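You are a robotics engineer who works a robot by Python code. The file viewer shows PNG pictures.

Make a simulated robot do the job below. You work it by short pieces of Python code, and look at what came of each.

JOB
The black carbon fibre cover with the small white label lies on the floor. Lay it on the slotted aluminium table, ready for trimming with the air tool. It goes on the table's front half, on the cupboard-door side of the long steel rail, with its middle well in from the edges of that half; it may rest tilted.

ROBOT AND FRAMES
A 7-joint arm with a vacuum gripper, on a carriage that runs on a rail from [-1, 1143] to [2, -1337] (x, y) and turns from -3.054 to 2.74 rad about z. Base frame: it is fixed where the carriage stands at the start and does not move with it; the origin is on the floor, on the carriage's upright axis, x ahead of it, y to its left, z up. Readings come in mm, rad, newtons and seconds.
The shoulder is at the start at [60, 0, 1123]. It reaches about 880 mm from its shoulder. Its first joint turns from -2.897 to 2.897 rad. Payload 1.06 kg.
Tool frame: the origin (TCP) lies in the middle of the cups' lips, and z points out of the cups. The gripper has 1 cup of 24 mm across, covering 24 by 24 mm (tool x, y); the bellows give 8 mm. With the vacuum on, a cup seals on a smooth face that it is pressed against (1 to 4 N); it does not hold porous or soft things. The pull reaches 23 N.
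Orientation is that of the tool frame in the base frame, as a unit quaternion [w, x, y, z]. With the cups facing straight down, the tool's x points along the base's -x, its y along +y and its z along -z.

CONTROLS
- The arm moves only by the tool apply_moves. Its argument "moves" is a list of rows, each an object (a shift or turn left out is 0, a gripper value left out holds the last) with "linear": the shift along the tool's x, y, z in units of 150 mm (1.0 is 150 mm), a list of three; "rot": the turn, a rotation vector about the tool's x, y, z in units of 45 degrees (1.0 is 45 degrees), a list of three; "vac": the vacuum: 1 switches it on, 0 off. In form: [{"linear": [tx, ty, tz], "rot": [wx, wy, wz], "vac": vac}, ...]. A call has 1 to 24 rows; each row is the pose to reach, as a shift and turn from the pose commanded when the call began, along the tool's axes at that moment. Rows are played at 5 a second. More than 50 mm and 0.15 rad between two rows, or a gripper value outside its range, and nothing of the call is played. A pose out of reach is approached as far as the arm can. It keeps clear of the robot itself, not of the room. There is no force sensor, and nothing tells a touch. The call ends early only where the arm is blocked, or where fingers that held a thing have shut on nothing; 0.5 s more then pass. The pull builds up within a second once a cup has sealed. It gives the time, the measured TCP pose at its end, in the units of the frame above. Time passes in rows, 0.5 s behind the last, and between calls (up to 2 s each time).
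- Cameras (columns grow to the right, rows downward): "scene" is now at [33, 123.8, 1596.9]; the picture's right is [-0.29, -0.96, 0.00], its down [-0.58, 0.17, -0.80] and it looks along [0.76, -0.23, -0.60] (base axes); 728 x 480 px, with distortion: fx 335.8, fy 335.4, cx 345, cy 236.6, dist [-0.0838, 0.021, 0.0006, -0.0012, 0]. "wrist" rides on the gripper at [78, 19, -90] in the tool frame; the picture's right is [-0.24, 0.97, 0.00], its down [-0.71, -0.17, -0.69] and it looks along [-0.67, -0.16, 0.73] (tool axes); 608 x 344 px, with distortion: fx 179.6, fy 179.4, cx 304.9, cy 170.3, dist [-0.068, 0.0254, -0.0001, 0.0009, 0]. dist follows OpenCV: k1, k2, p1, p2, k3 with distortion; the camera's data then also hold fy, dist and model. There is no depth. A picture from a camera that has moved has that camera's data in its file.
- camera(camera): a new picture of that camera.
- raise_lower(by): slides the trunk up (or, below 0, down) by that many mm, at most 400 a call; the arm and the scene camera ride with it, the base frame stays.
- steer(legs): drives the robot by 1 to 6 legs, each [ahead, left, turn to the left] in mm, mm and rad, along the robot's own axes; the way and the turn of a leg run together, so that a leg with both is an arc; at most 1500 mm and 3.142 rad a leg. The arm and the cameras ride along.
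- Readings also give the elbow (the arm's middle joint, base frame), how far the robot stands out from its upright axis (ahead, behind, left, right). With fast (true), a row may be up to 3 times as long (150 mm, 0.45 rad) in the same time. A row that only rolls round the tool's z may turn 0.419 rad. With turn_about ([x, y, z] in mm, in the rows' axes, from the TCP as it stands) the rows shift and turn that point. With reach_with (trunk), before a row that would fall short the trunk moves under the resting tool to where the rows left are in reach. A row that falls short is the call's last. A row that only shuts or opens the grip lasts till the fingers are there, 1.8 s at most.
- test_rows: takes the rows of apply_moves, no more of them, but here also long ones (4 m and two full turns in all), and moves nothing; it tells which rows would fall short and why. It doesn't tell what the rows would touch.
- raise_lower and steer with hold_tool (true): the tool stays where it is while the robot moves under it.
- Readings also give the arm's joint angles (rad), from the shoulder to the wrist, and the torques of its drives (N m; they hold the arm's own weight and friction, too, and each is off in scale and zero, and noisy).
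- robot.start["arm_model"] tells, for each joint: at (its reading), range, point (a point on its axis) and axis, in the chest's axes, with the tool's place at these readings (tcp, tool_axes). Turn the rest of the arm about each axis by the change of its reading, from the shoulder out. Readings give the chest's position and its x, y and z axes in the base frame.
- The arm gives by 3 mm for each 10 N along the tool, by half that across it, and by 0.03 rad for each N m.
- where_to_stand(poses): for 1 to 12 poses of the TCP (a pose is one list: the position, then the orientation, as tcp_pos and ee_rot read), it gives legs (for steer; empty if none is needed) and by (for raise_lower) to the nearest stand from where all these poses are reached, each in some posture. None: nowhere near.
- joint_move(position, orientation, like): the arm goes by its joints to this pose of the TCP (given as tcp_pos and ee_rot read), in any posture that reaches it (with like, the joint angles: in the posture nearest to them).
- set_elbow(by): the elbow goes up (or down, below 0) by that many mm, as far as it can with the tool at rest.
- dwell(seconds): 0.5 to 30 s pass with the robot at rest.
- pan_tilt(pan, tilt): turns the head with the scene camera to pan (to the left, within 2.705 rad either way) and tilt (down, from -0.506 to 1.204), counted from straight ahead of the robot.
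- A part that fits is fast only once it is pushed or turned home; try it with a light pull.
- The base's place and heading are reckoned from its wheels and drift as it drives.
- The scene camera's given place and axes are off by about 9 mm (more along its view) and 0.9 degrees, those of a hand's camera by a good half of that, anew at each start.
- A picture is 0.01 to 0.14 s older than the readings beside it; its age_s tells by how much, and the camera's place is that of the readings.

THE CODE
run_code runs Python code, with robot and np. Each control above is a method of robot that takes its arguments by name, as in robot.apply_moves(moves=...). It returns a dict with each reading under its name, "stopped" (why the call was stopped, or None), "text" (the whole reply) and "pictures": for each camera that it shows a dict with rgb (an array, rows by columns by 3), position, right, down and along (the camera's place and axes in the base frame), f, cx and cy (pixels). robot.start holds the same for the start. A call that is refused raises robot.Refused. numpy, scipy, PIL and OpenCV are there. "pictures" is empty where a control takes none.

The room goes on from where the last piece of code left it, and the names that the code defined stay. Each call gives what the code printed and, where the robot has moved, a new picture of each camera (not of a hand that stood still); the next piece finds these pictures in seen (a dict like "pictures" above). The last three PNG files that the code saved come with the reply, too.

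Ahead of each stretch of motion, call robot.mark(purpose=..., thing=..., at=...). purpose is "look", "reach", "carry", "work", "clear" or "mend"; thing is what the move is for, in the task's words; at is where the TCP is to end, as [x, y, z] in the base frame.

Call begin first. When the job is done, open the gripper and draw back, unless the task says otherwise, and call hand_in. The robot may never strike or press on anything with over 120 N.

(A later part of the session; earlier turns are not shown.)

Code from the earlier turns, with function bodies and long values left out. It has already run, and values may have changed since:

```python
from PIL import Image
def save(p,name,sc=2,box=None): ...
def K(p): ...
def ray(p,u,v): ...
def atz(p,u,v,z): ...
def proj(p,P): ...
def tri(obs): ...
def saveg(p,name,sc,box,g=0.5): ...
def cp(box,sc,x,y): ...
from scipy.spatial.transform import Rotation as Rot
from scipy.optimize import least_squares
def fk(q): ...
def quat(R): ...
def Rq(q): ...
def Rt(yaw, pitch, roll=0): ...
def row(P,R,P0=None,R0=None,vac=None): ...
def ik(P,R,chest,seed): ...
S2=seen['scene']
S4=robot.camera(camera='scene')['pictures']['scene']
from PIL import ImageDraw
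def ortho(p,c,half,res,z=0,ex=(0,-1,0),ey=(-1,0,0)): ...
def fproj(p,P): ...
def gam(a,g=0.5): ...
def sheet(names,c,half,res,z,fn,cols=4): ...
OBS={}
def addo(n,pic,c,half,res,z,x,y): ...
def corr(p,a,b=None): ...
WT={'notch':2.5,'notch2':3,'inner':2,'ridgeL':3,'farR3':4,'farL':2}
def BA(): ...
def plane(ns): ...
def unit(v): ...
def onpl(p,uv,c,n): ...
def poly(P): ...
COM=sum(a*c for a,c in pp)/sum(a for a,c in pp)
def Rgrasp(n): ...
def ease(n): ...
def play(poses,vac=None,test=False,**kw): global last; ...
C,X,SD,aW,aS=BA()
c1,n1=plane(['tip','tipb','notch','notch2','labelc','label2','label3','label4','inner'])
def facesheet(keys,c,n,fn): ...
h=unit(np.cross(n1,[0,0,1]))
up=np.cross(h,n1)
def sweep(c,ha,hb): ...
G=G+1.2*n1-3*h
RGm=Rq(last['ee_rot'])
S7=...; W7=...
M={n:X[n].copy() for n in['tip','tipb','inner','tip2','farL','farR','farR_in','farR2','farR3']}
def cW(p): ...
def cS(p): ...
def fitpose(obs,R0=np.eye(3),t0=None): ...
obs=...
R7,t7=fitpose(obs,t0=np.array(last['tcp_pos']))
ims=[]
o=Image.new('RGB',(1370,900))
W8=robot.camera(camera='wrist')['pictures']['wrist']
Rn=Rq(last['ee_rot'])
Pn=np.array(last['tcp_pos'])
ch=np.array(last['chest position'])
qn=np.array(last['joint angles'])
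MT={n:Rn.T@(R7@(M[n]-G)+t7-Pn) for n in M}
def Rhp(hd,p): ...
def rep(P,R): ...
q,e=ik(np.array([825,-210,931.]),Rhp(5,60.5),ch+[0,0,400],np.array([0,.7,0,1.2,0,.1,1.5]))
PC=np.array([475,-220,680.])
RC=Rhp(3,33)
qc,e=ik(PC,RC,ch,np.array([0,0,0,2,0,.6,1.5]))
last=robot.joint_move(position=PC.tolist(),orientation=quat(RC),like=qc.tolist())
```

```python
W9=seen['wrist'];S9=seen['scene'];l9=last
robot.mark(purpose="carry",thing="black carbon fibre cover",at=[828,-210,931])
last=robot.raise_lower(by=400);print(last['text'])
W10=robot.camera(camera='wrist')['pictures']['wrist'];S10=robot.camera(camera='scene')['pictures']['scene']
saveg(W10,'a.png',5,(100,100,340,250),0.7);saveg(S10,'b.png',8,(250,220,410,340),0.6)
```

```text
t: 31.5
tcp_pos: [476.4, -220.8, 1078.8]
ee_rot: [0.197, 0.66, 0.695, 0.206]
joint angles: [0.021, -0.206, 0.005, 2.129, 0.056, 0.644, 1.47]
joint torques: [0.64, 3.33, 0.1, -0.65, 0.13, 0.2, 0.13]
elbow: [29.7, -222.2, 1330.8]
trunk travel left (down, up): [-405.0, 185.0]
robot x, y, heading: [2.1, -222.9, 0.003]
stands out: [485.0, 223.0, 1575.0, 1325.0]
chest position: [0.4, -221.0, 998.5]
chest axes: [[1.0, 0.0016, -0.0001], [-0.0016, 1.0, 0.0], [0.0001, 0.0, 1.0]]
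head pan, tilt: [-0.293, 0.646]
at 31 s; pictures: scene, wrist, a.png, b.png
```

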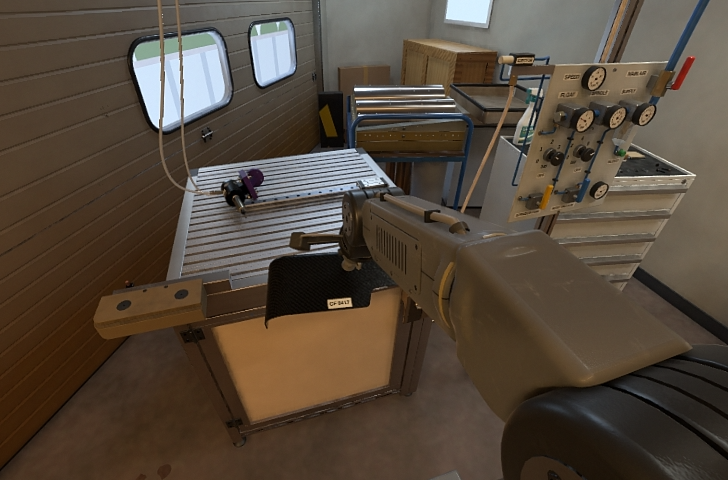

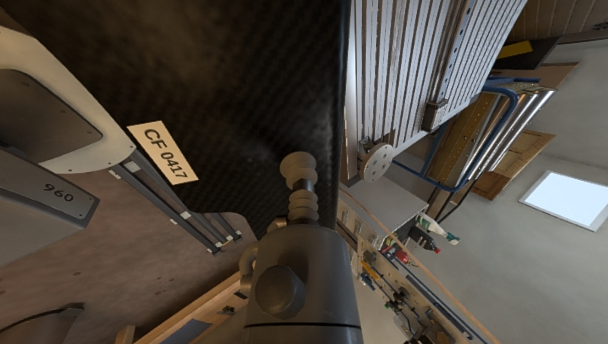

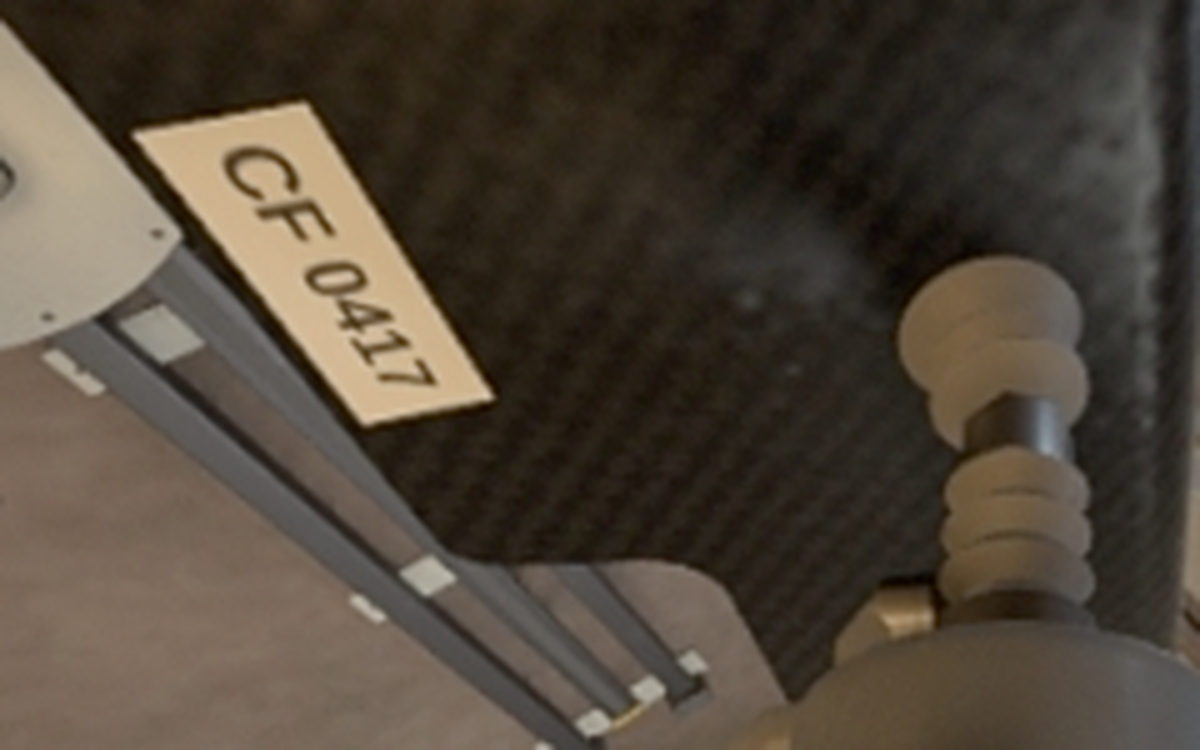

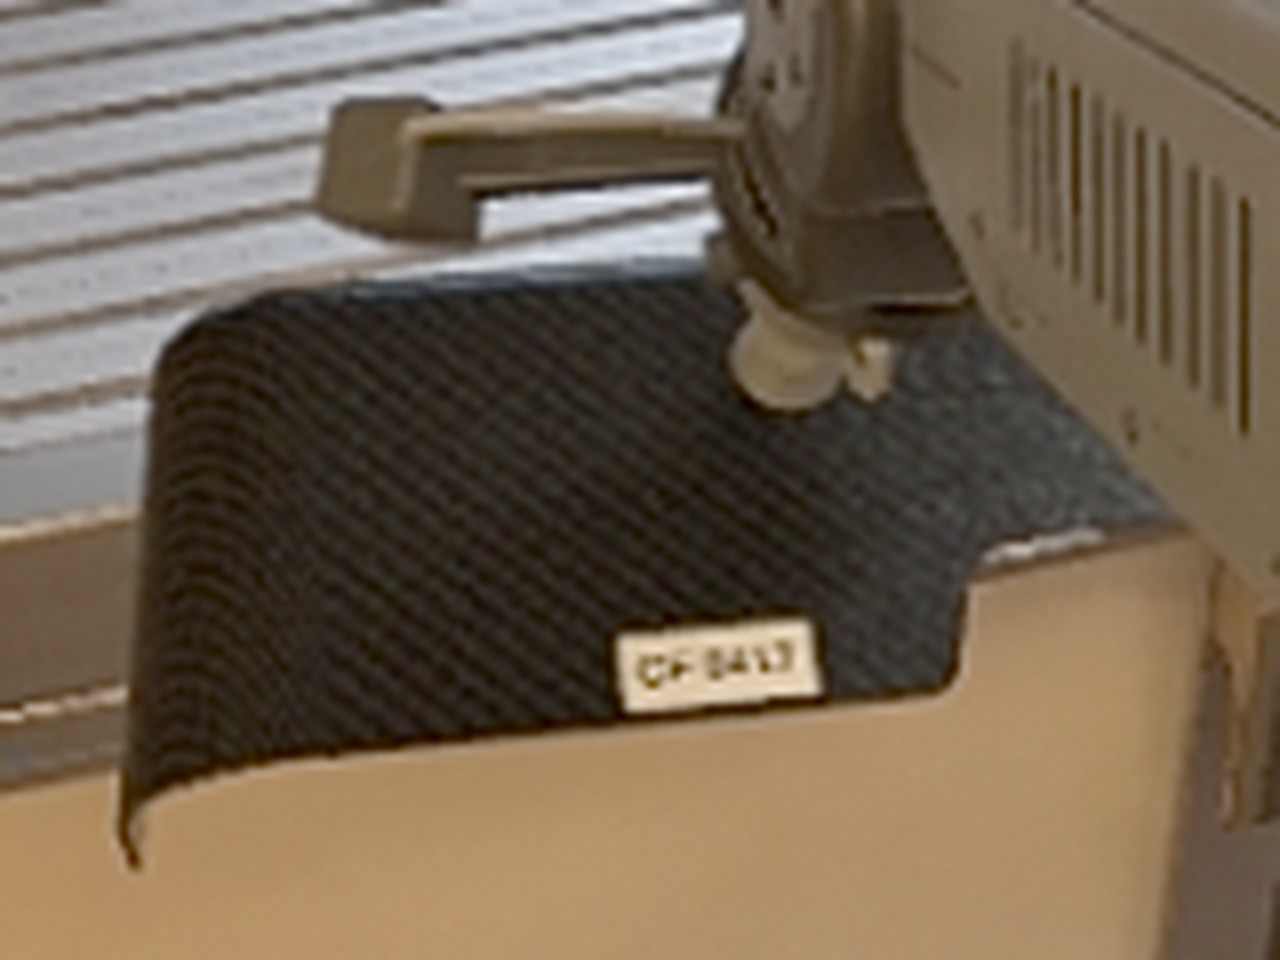

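```python
Rn=Rq(last['ee_rot']);Pn=np.array(last['tcp_pos'])
obs=[(cW(W10),n,cp((100,100),5,*xy)) for n,xy in dict(label3=(130,133),label2=(308,99),labelc=(498,400),label4=(364,429),notch=(465,555),notch2=(705,572),G=(990,328)).items()]
obs+=[(cS(S10),n,cp((250,220),8,*xy)) for n,xy in dict(label2=(615,633),labelc=(811,619),label3=(625,713),label4=(823,695),notch=(952,685)).items()]
R10,t10=fitpose(obs,Rn@RGm.T,Pn)
print('sag',np.degrees(Rot.from_matrix(Rn.T@R10@RGm).as_rotvec()))
print('cap px',(fproj(cS(S10),R10@(M['cap']-G)+t10)[0]+.5-[250,220])*8)
C['W10']=cW(W10);C['S10']=cS(S10)
ims=[]
for k in['S2','S10','W10','S3']:
    im=Image.fromarray(gam(ortho(C[k],(950,-220),480,1.4,856.5),0.8)).crop((0,150,685,600));ImageDraw.Draw(im).text((3,3),k,fill='yellow');ims.append(im)
o=Image.new('RGB',(1370,900))
for i,im in enumerate(ims):o.paste(im,(685*(i%2),450*(i//2)))
o.save('a.png')
B=np.array([Pn,[620,-215,1078],[820,-208,1050],[845,-208,990]]);poses=[]
for t in ease(22):
    P=(1-t)**3*B[0]+3*t*(1-t)**2*B[1]+3*t*t*(1-t)*B[2]+t**3*B[3];R=Rhp(3,33+27.5*t**1.3);poses.append((P,R));rep(P,R)
print(play(poses,vac=1,test=True))
```

```text
rms 0.97 rot [ 9.8 40.1 40. ] t [ 473.4 -220.8 1072.7]
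sag [13.2 -0.8 -2.6]
cap px [148.5 882.2]
[ 487.6 -220.4 1078.7] pitch 33 head 3 xz 0.00 min [ 409.1 -405.5  925.5] max [ 588.7  -61.5 1075.1] arm 27
[ 501.5 -219.8 1078.4] pitch 34 head 3 xz 0.00 min [ 423.2 -404.9  925.7] max [ 603.6  -60.9 1074.8] arm 28
[ 518.  -219.1 1077.9] pitch 34 head 3 xz 0.00 min [ 440.  -404.3  925.8] max [ 621.4  -60.2 1074.3] arm 28
[ 536.8 -218.4 1077. ] pitch 35 head 3 xz 0.00 min [ 459.3 -403.5  925.7] max [ 641.9  -59.4 1073.4] arm 29
[ 557.8 -217.6 1075.7] pitch 36 head 3 xz 0.00 min [ 480.8 -402.6  925.5] max [ 664.9  -58.5 1072.1] arm 29
[ 580.5 -216.7 1074. ] pitch 37 head 3 xz 0.00 min [ 504.2 -401.7  925. ] max [ 689.9  -57.6 1070.3] arm 30
[ 604.6 -215.8 1071.7] pitch 38 head 3 xz 0.00 min [ 529.1 -400.7  924.2] max [ 716.5  -56.6 1068. ] arm 31
[ 629.6 -214.9 1068.8] pitch 40 head 3 xz 0.00 min [ 555.  -399.7  923.1] max [ 744.3  -55.6 1065.1] arm 32
[ 655.1 -214.  1065.4] pitch 41 head 3 xz 0.00 min [ 581.5 -398.7  921.5] max [ 772.7  -54.5 1061.7] arm 33
[ 680.5 -213.1 1061.3] pitch 43 head 3 xz 0.00 min [ 608.  -397.8  919.6] max [ 801.   -53.5 1057.5] arm 34
[ 705.2 -212.2 1056.6] pitch 44 head 3 xz 0.00 min [ 633.9 -396.8  917.3] max [ 828.8  -52.5 1052.8] arm 35
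[ 728.8 -211.4 1051.3] pitch 46 head 3 xz 0.00 min [ 658.9 -395.9  914.7] max [ 855.5  -51.6 1047.6] arm 36
[ 750.7 -210.7 1045.6] pitch 48 head 3 xz 0.00 min [ 682.3 -395.1  911.7] max [ 880.4  -50.7 1041.8] arm 37
[ 770.7 -210.  1039.4] pitch 49 head 3 xz 0.00 min [ 703.8 -394.3  908.4] max [ 903.3  -49.9 1035.6] arm 38
[ 788.3 -209.5 1032.8] pitch 51 head 3 xz 0.00 min [ 723.  -393.7  904.8] max [ 923.7  -49.2 1029. ] arm 39
[ 803.4 -209.  1026.1] pitch 53 head 3 xz 0.00 min [ 739.7 -393.1  901.1] max [ 941.4  -48.6 1022.2] arm 40
[ 816.  -208.6 1019.2] pitch 54 head 3 xz 0.00 min [ 753.8 -392.7  897.3] max [ 956.4  -48.1 1015.4] arm 41
[ 826.  -208.4 1012.5] pitch 56 head 3 xz 0.00 min [ 765.3 -392.4  893.5] max [ 968.5  -47.7 1008.6] arm 41
[ 833.6 -208.2 1006. ] pitch 57 head 3 xz 0.00 min [ 774.4 -392.1  889.9] max [ 978.   -47.4 1002.2] arm 42
[ 839.  -208.1 1000. ] pitch 58 head 3 xz 0.00 min [ 781.2 -392.   886.4] max [985.1 -47.2 996.1] arm 43
[ 842.7 -208.   994.6] pitch 60 head 3 xz 0.00 min [ 786.1 -391.9  883.3] max [990.1 -47.1 990.7] arm 43
[ 845. -208.  990.] pitch 60 head 3 xz 0.00 min [ 789.4 -391.8  880.7] max [993.5 -47.  986.2] arm 44
every row is in reach
at 31 s; pictures: scene, wrist, a.png
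```

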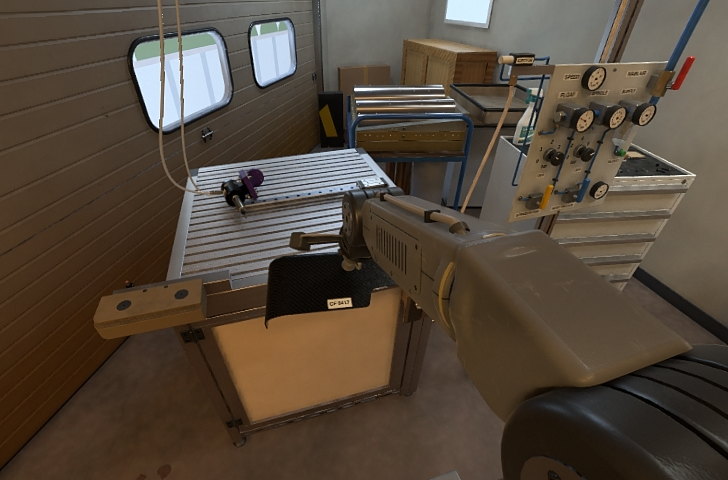

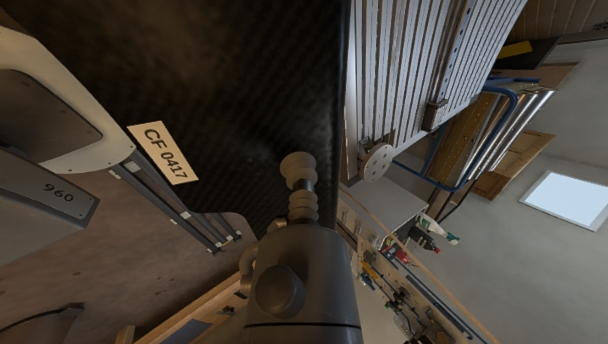

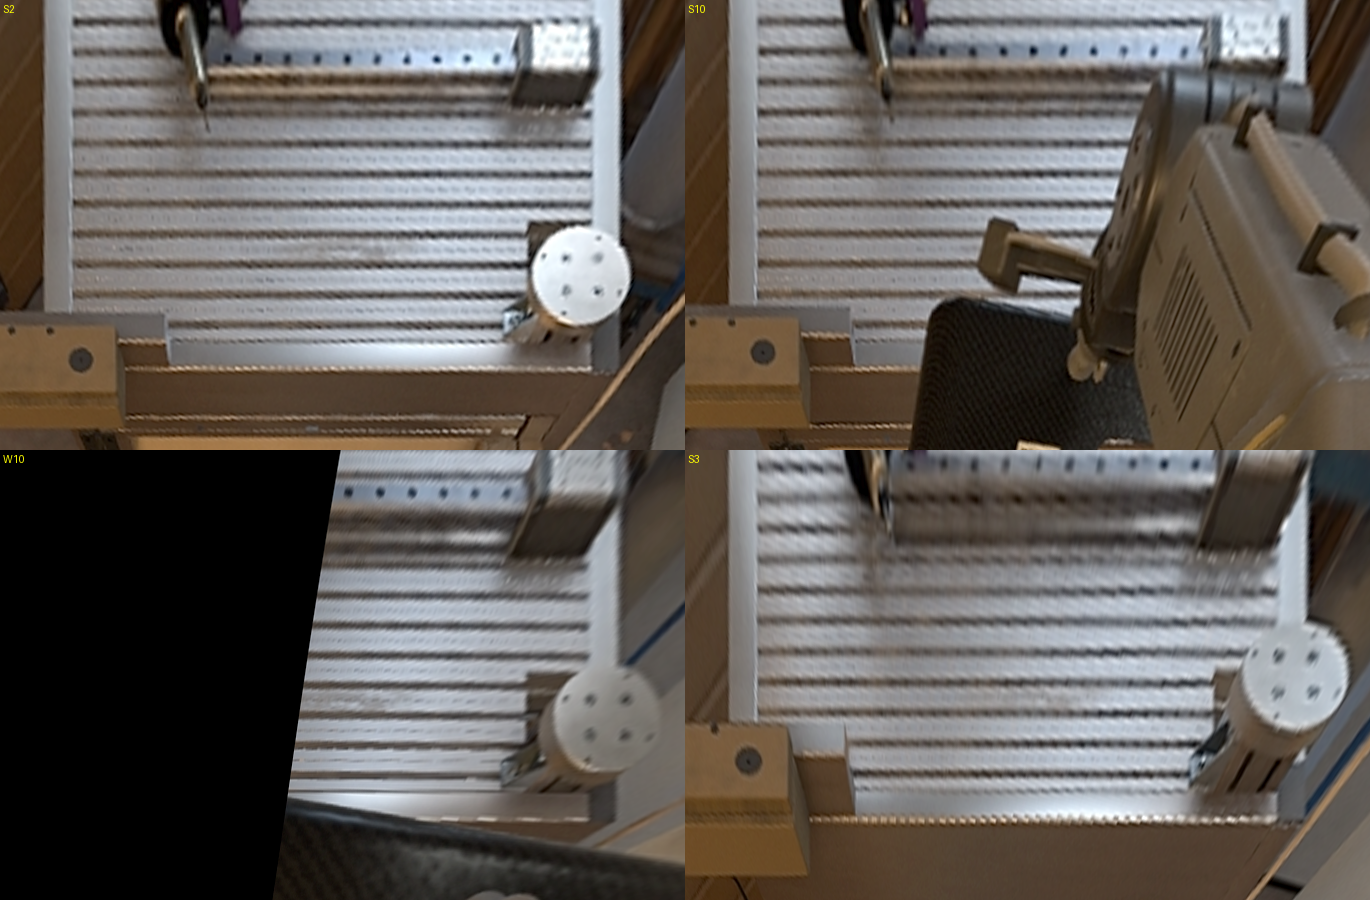

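```python
robot.mark(purpose="carry",thing="black carbon fibre cover",at=[835,-208,931])
play(poses,vac=1)
W11=robot.camera(camera='wrist')['pictures']['wrist'];S11=robot.camera(camera='scene')['pictures']['scene']
saveg(W11,'a.png',5,(100,100,340,250),0.7);saveg(S11,'b.png',6,(200,160,420,300),0.6)
```

```text
t: 36.3
tcp_pos: [842.8, -208.5, 989.8]
ee_rot: [0.344, 0.596, 0.628, 0.363]
joint angles: [0.021, 0.864, 0.051, 1.091, 0.112, 0.143, 1.408]
joint torques: [-0.03, -11.5, 0.18, -3.42, 0.22, -0.16, 0.13]
elbow: [333.4, -222.9, 1181.7]
joints allow a turn about the tool's z of: [2.443, -5.411]
trunk travel left (down, up): [-405.0, 185.0]
robot x, y, heading: [2.1, -222.9, 0.003]
stands out: [851.0, 223.0, 1575.0, 1325.0]
chest position: [0.4, -221.0, 998.2]
chest axes: [[1.0, 0.0016, -0.0001], [-0.0016, 1.0, 0.0], [0.0001, 0.0, 1.0]]
head pan, tilt: [-0.293, 0.646]
at 36 s; pictures: scene, wrist, a.png, b.png
```

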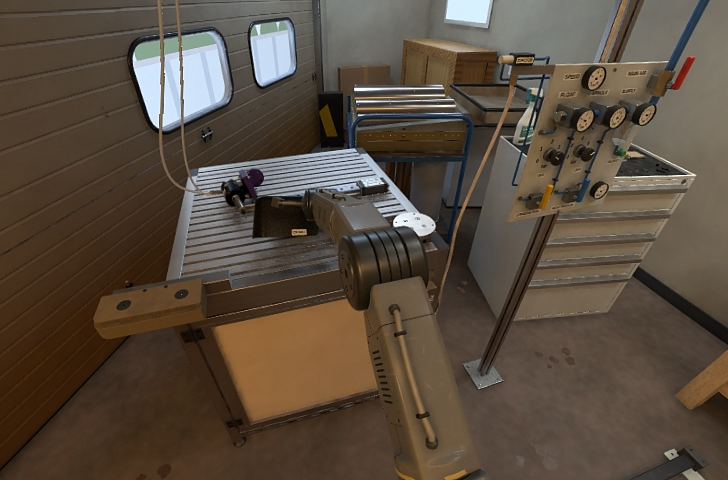

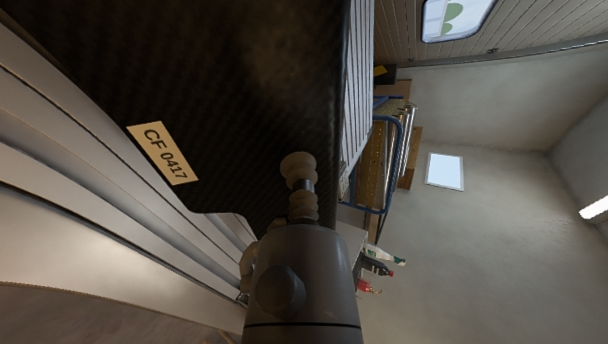

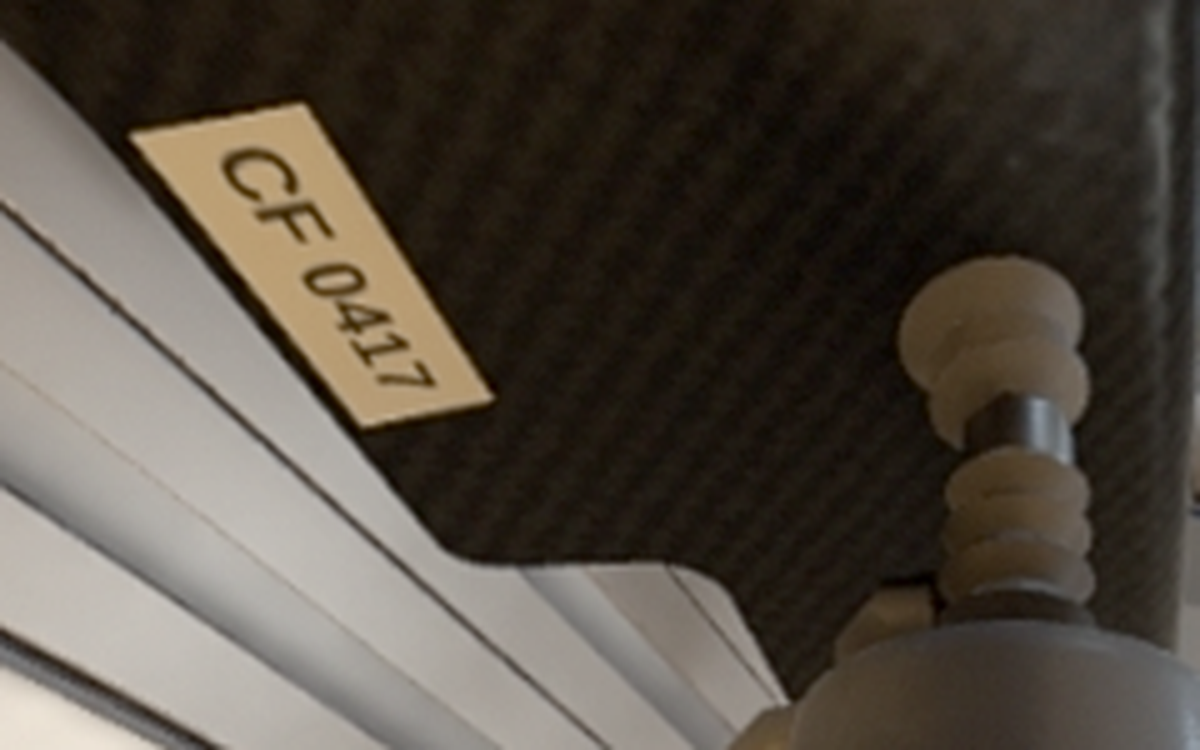

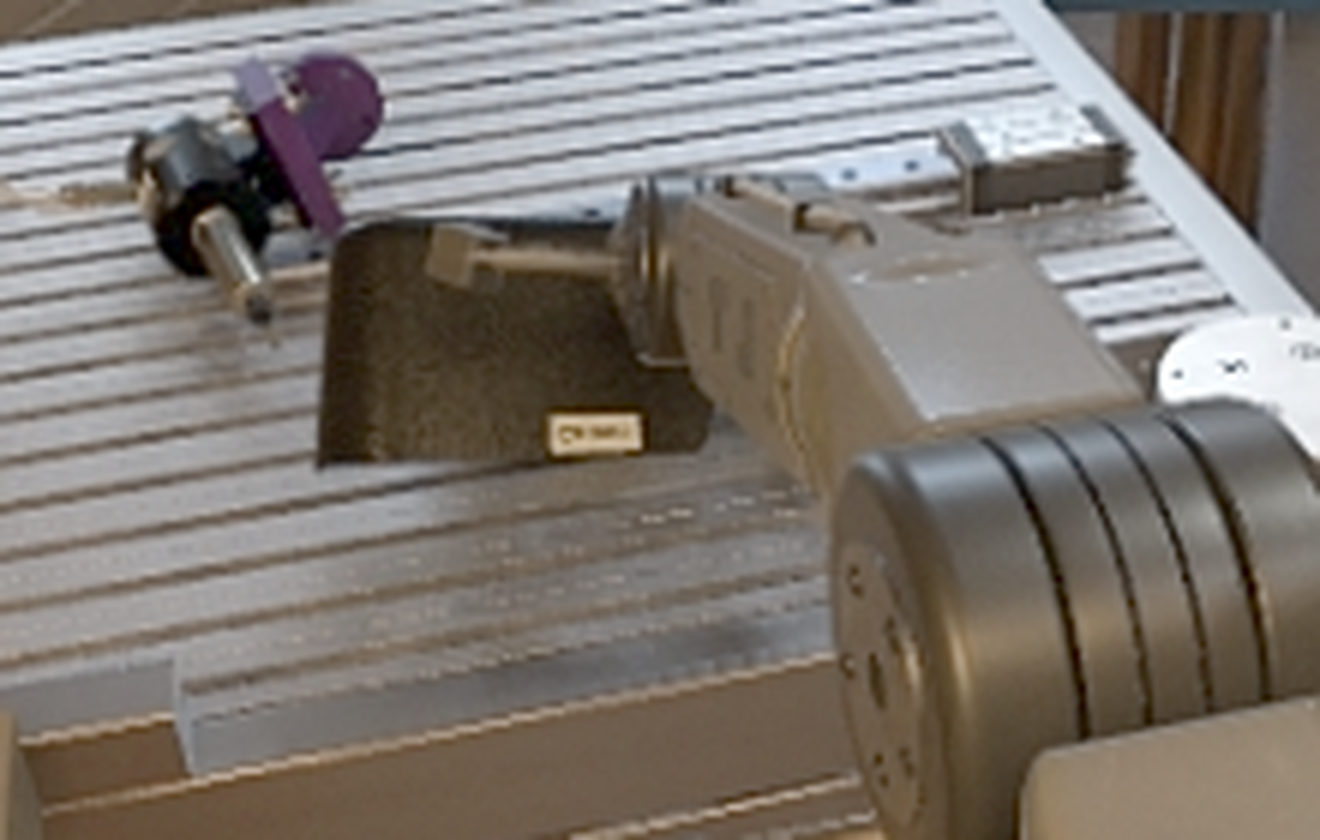

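```python
RP=Rhp(3,60.5)
poses=[(np.array([x,-208.5,z]),RP) for x,z in[(843,985),(843,978),(843,971),(842,964),(840,957),(837.5,950),(835,943),(833,937),(831.5,933),(831,931)]]
t=play(poses,vac=1,test=True);print(t)
if 'every row' in t:
    robot.mark(purpose="carry",thing="black carbon fibre cover",at=[831,-208,931])
    play(poses,vac=1)
    W12=robot.camera(camera='wrist')['pictures']['wrist'];S12=robot.camera(camera='scene')['pictures']['scene']
    saveg(W12,'a.png',5,(100,80,340,230),0.7);saveg(S12,'b.png',6,(200,160,420,300),0.6)
```

```text
every row is in reach
t: 38.6
tcp_pos: [831.4, -207.1, 936.9]
ee_rot: [0.352, 0.593, 0.622, 0.371]
joint angles: [0.051, 0.89, 0.098, 1.225, 0.115, -0.044, 1.375]
joint torques: [-0.35, -8.12, -0.24, -1.47, 0.17, 0.97, 0.02]
elbow: [338.6, -233.0, 1176.6]
joints allow a turn about the tool's z of: [4.189, -6.283]
trunk travel left (down, up): [-405.0, 185.0]
robot x, y, heading: [2.1, -222.9, 0.003]
stands out: [838.0, 223.0, 1575.0, 1325.0]
chest position: [-0.1, -221.0, 998.3]
chest axes: [[1.0, 0.0016, 0.0005], [-0.0016, 1.0, 0.0], [-0.0005, 0.0, 1.0]]
head pan, tilt: [-0.293, 0.646]
at 39 s; pictures: scene, wrist, a.png, b.png
```

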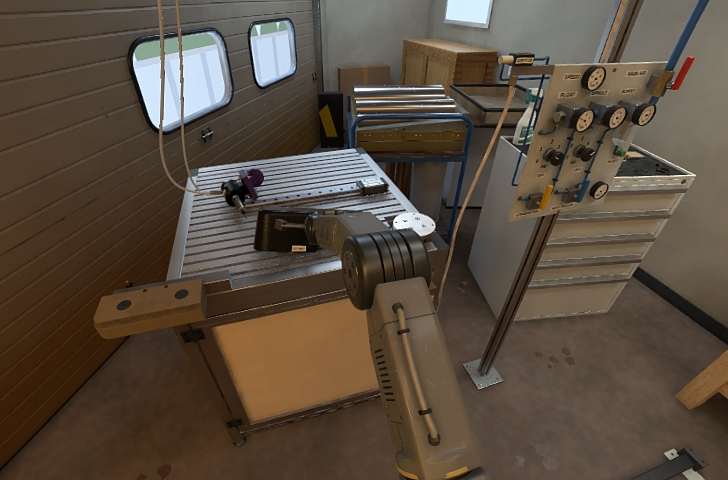

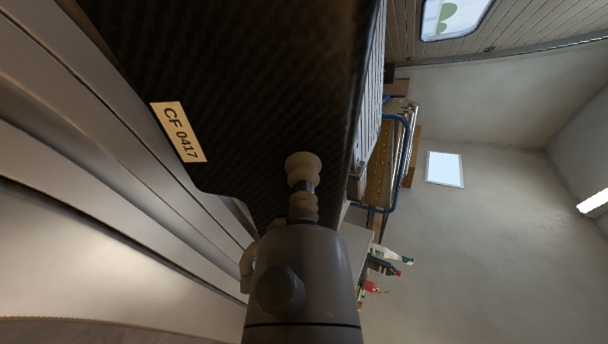

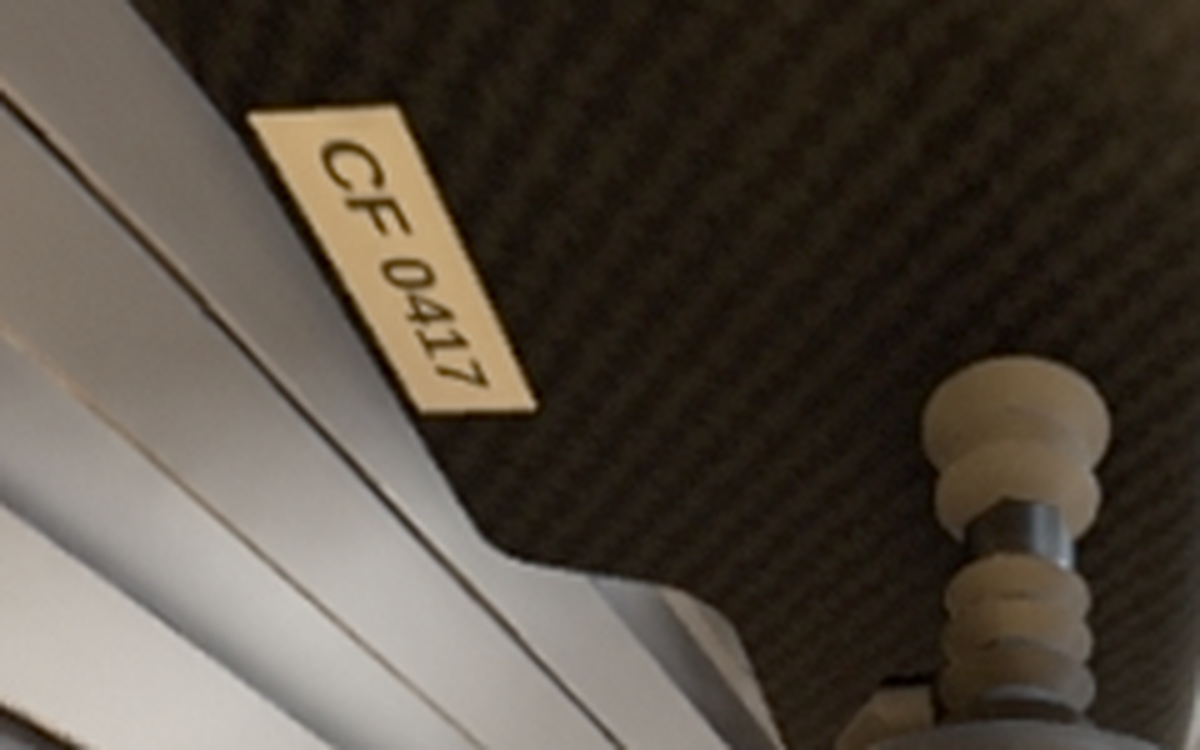

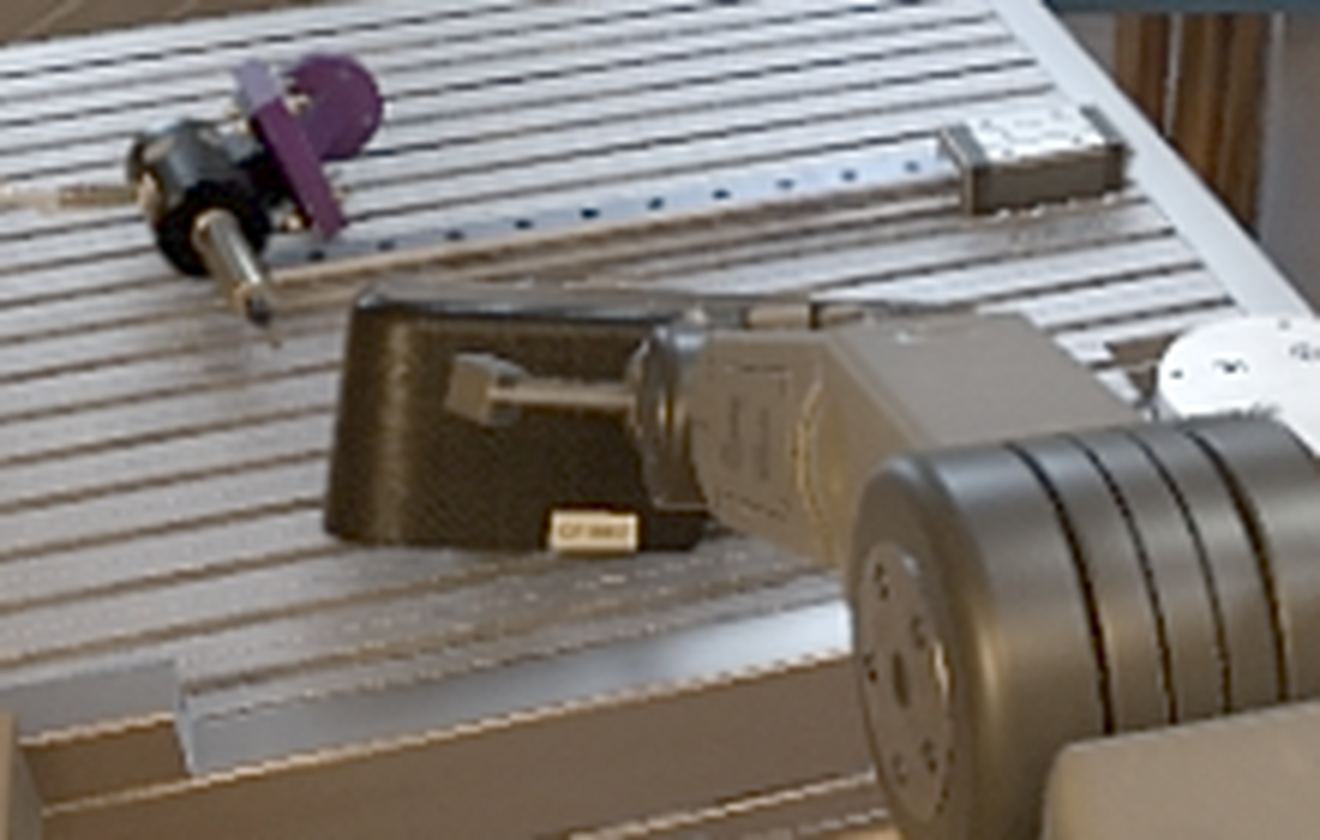

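```python
l12=last
Rn=Rq(last['ee_rot']);Pn=np.array(last['tcp_pos'])
poses=[(Pn-d*Rn[:,2]+[0,0,z],Rn) for d,z in[(0,2),(0,3),(0,4),(2,4),(8,5),(22,6),(45,8),(78,11),(116,14),(154,17),(186,19),(208,20),(220,20)]]
t=play(poses,vac=0,test=True);print(t)
if 'every row' in t:
    robot.mark(purpose="clear",thing="black carbon fibre cover",at=poses[-1][0].round().tolist())
    play(poses,vac=0)
    W13=robot.camera(camera='wrist')['pictures']['wrist'];S13=robot.camera(camera='scene')['pictures']['scene']
    saveg(W13,'a.png',5,(150,0,430,190),0.7);saveg(S13,'b.png',6,(200,160,420,300),0.6)
```

```text
every row is in reach
t: 41.7
tcp_pos: [639.9, -217.4, 1056.9]
ee_rot: [0.348, 0.593, 0.626, 0.367]
joint angles: [0.354, 0.201, 0.375, 1.97, 0.068, -0.077, 1.422]
joint torques: [0.67, -11.28, 0.48, -5.86, 0.12, -0.45, 0.11]
elbow: [159.1, -243.4, 1317.6]
joints allow a turn about the tool's z of: [4.014, -6.283]
trunk travel left (down, up): [-405.0, 185.0]
robot x, y, heading: [2.1, -222.9, 0.003]
stands out: [648.0, 223.0, 1575.0, 1325.0]
chest position: [0.4, -220.9, 998.2]
chest axes: [[1.0, 0.0016, -0.0001], [-0.0016, 1.0, -0.0001], [0.0001, 0.0001, 1.0]]
head pan, tilt: [-0.293, 0.646]
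at 42 s; pictures: scene, wrist, a.png, b.png
```

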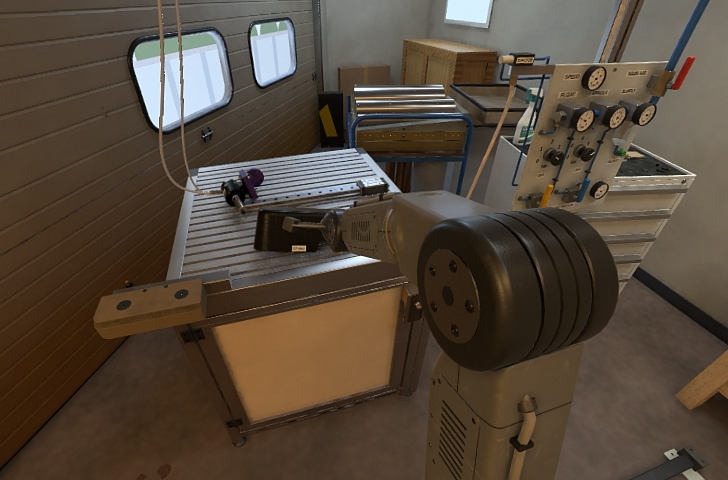

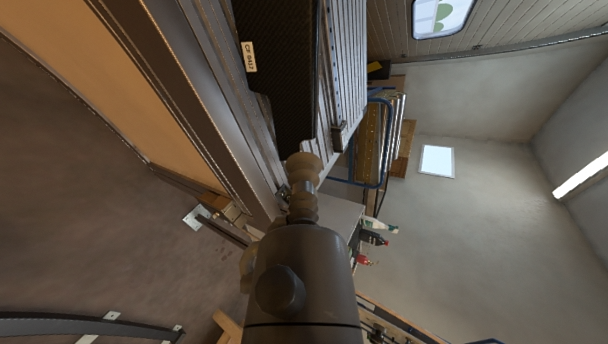

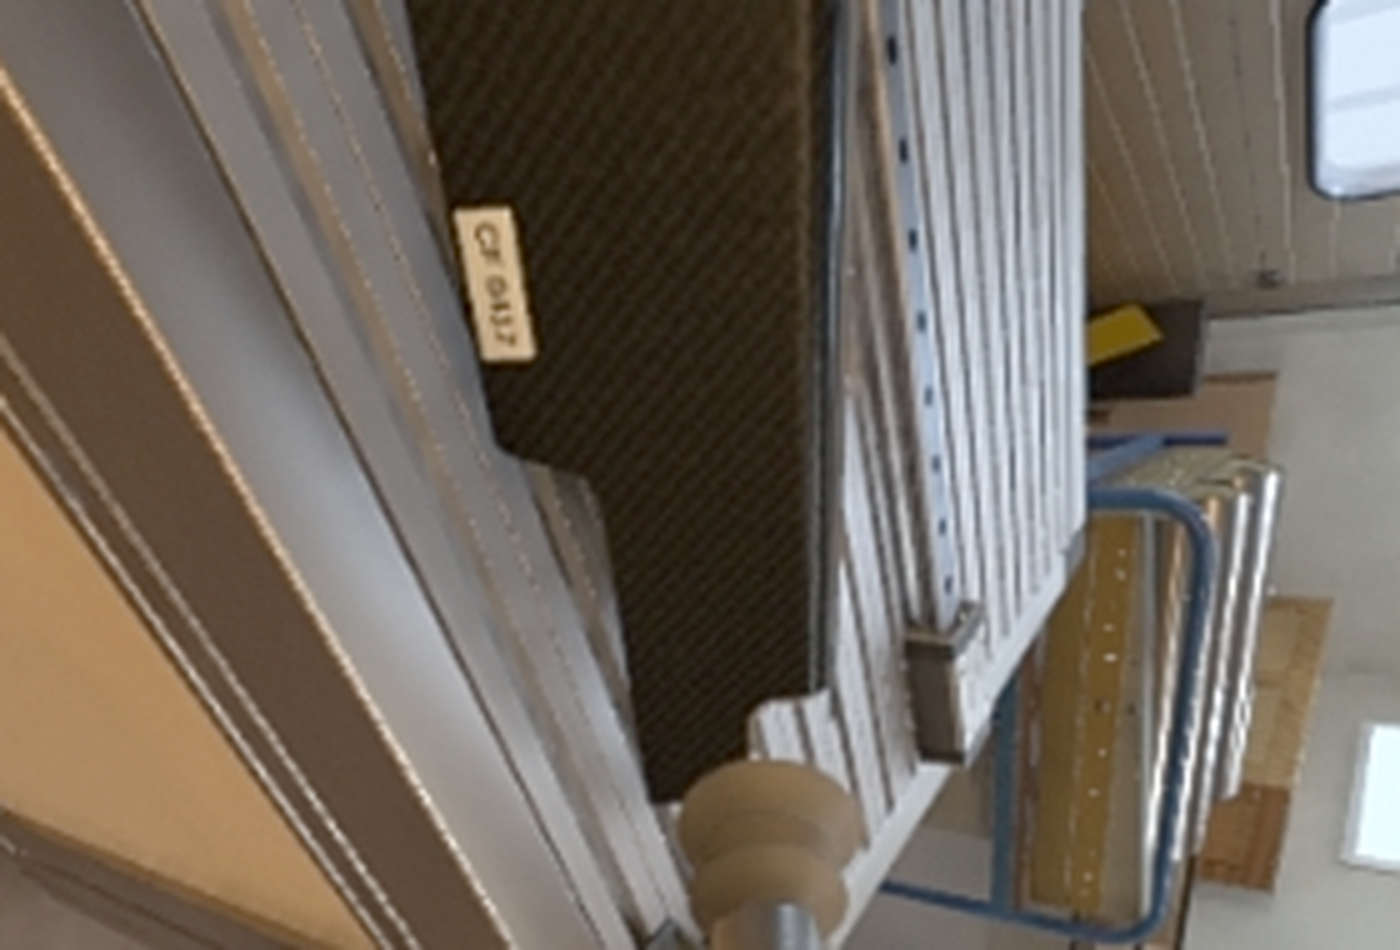

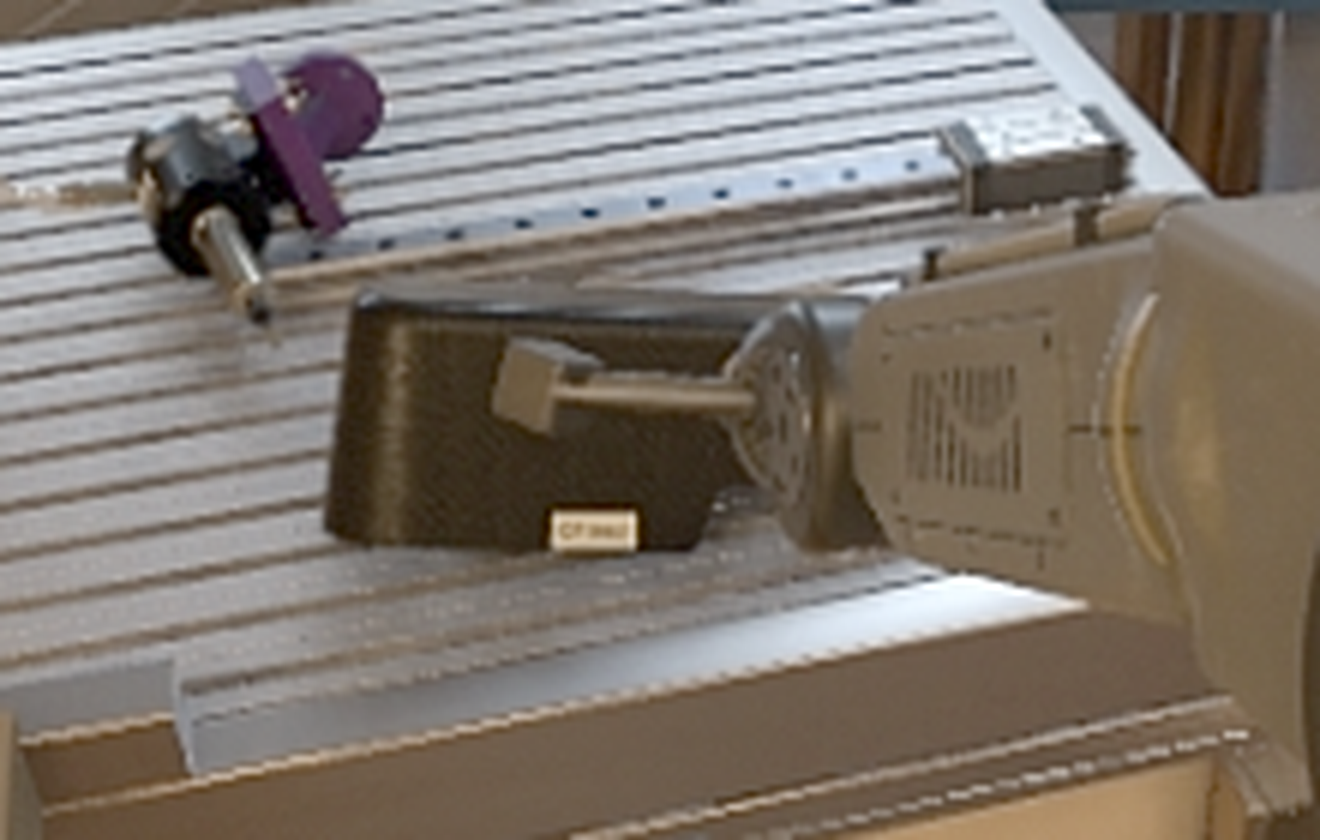

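```python
obs=[(cW(W13),n,cp((150,0),5,*xy)) for n,xy in dict(label3=(452,209),label2=(512,207),labelc=(538,360),label4=(485,362),notch=(502,450),notch2=(592,483),tip=(650,805),inner=(755,708)).items()]
obs+=[(cS(S13),n,cp((200,160),6,*xy)) for n,xy in dict(label2=(553,511),labelc=(638,511),label3=(552,549),label4=(636,550)).items()]
Rf,tf=fitpose(obs,Rn@RGm.T,Pn)
A=np.array([Rf@(v-G)+tf for v in M.values()]);print('middle',Rf@(COM-G)+tf,'extent',A.min(0),A.max(0))
```

```text
rms 0.55 rot [ 1.3  4.1 39. ] t [ 837.4 -207.8  931.4]
middle [ 883.4 -209.9  918. ] extent [ 791.9 -393.5  845.3] [995.8 -46.6 947.1]
at 42 s; pictures: none, as the robot has not moved
```

Request:
hand_in()

```text
Handed in.
```

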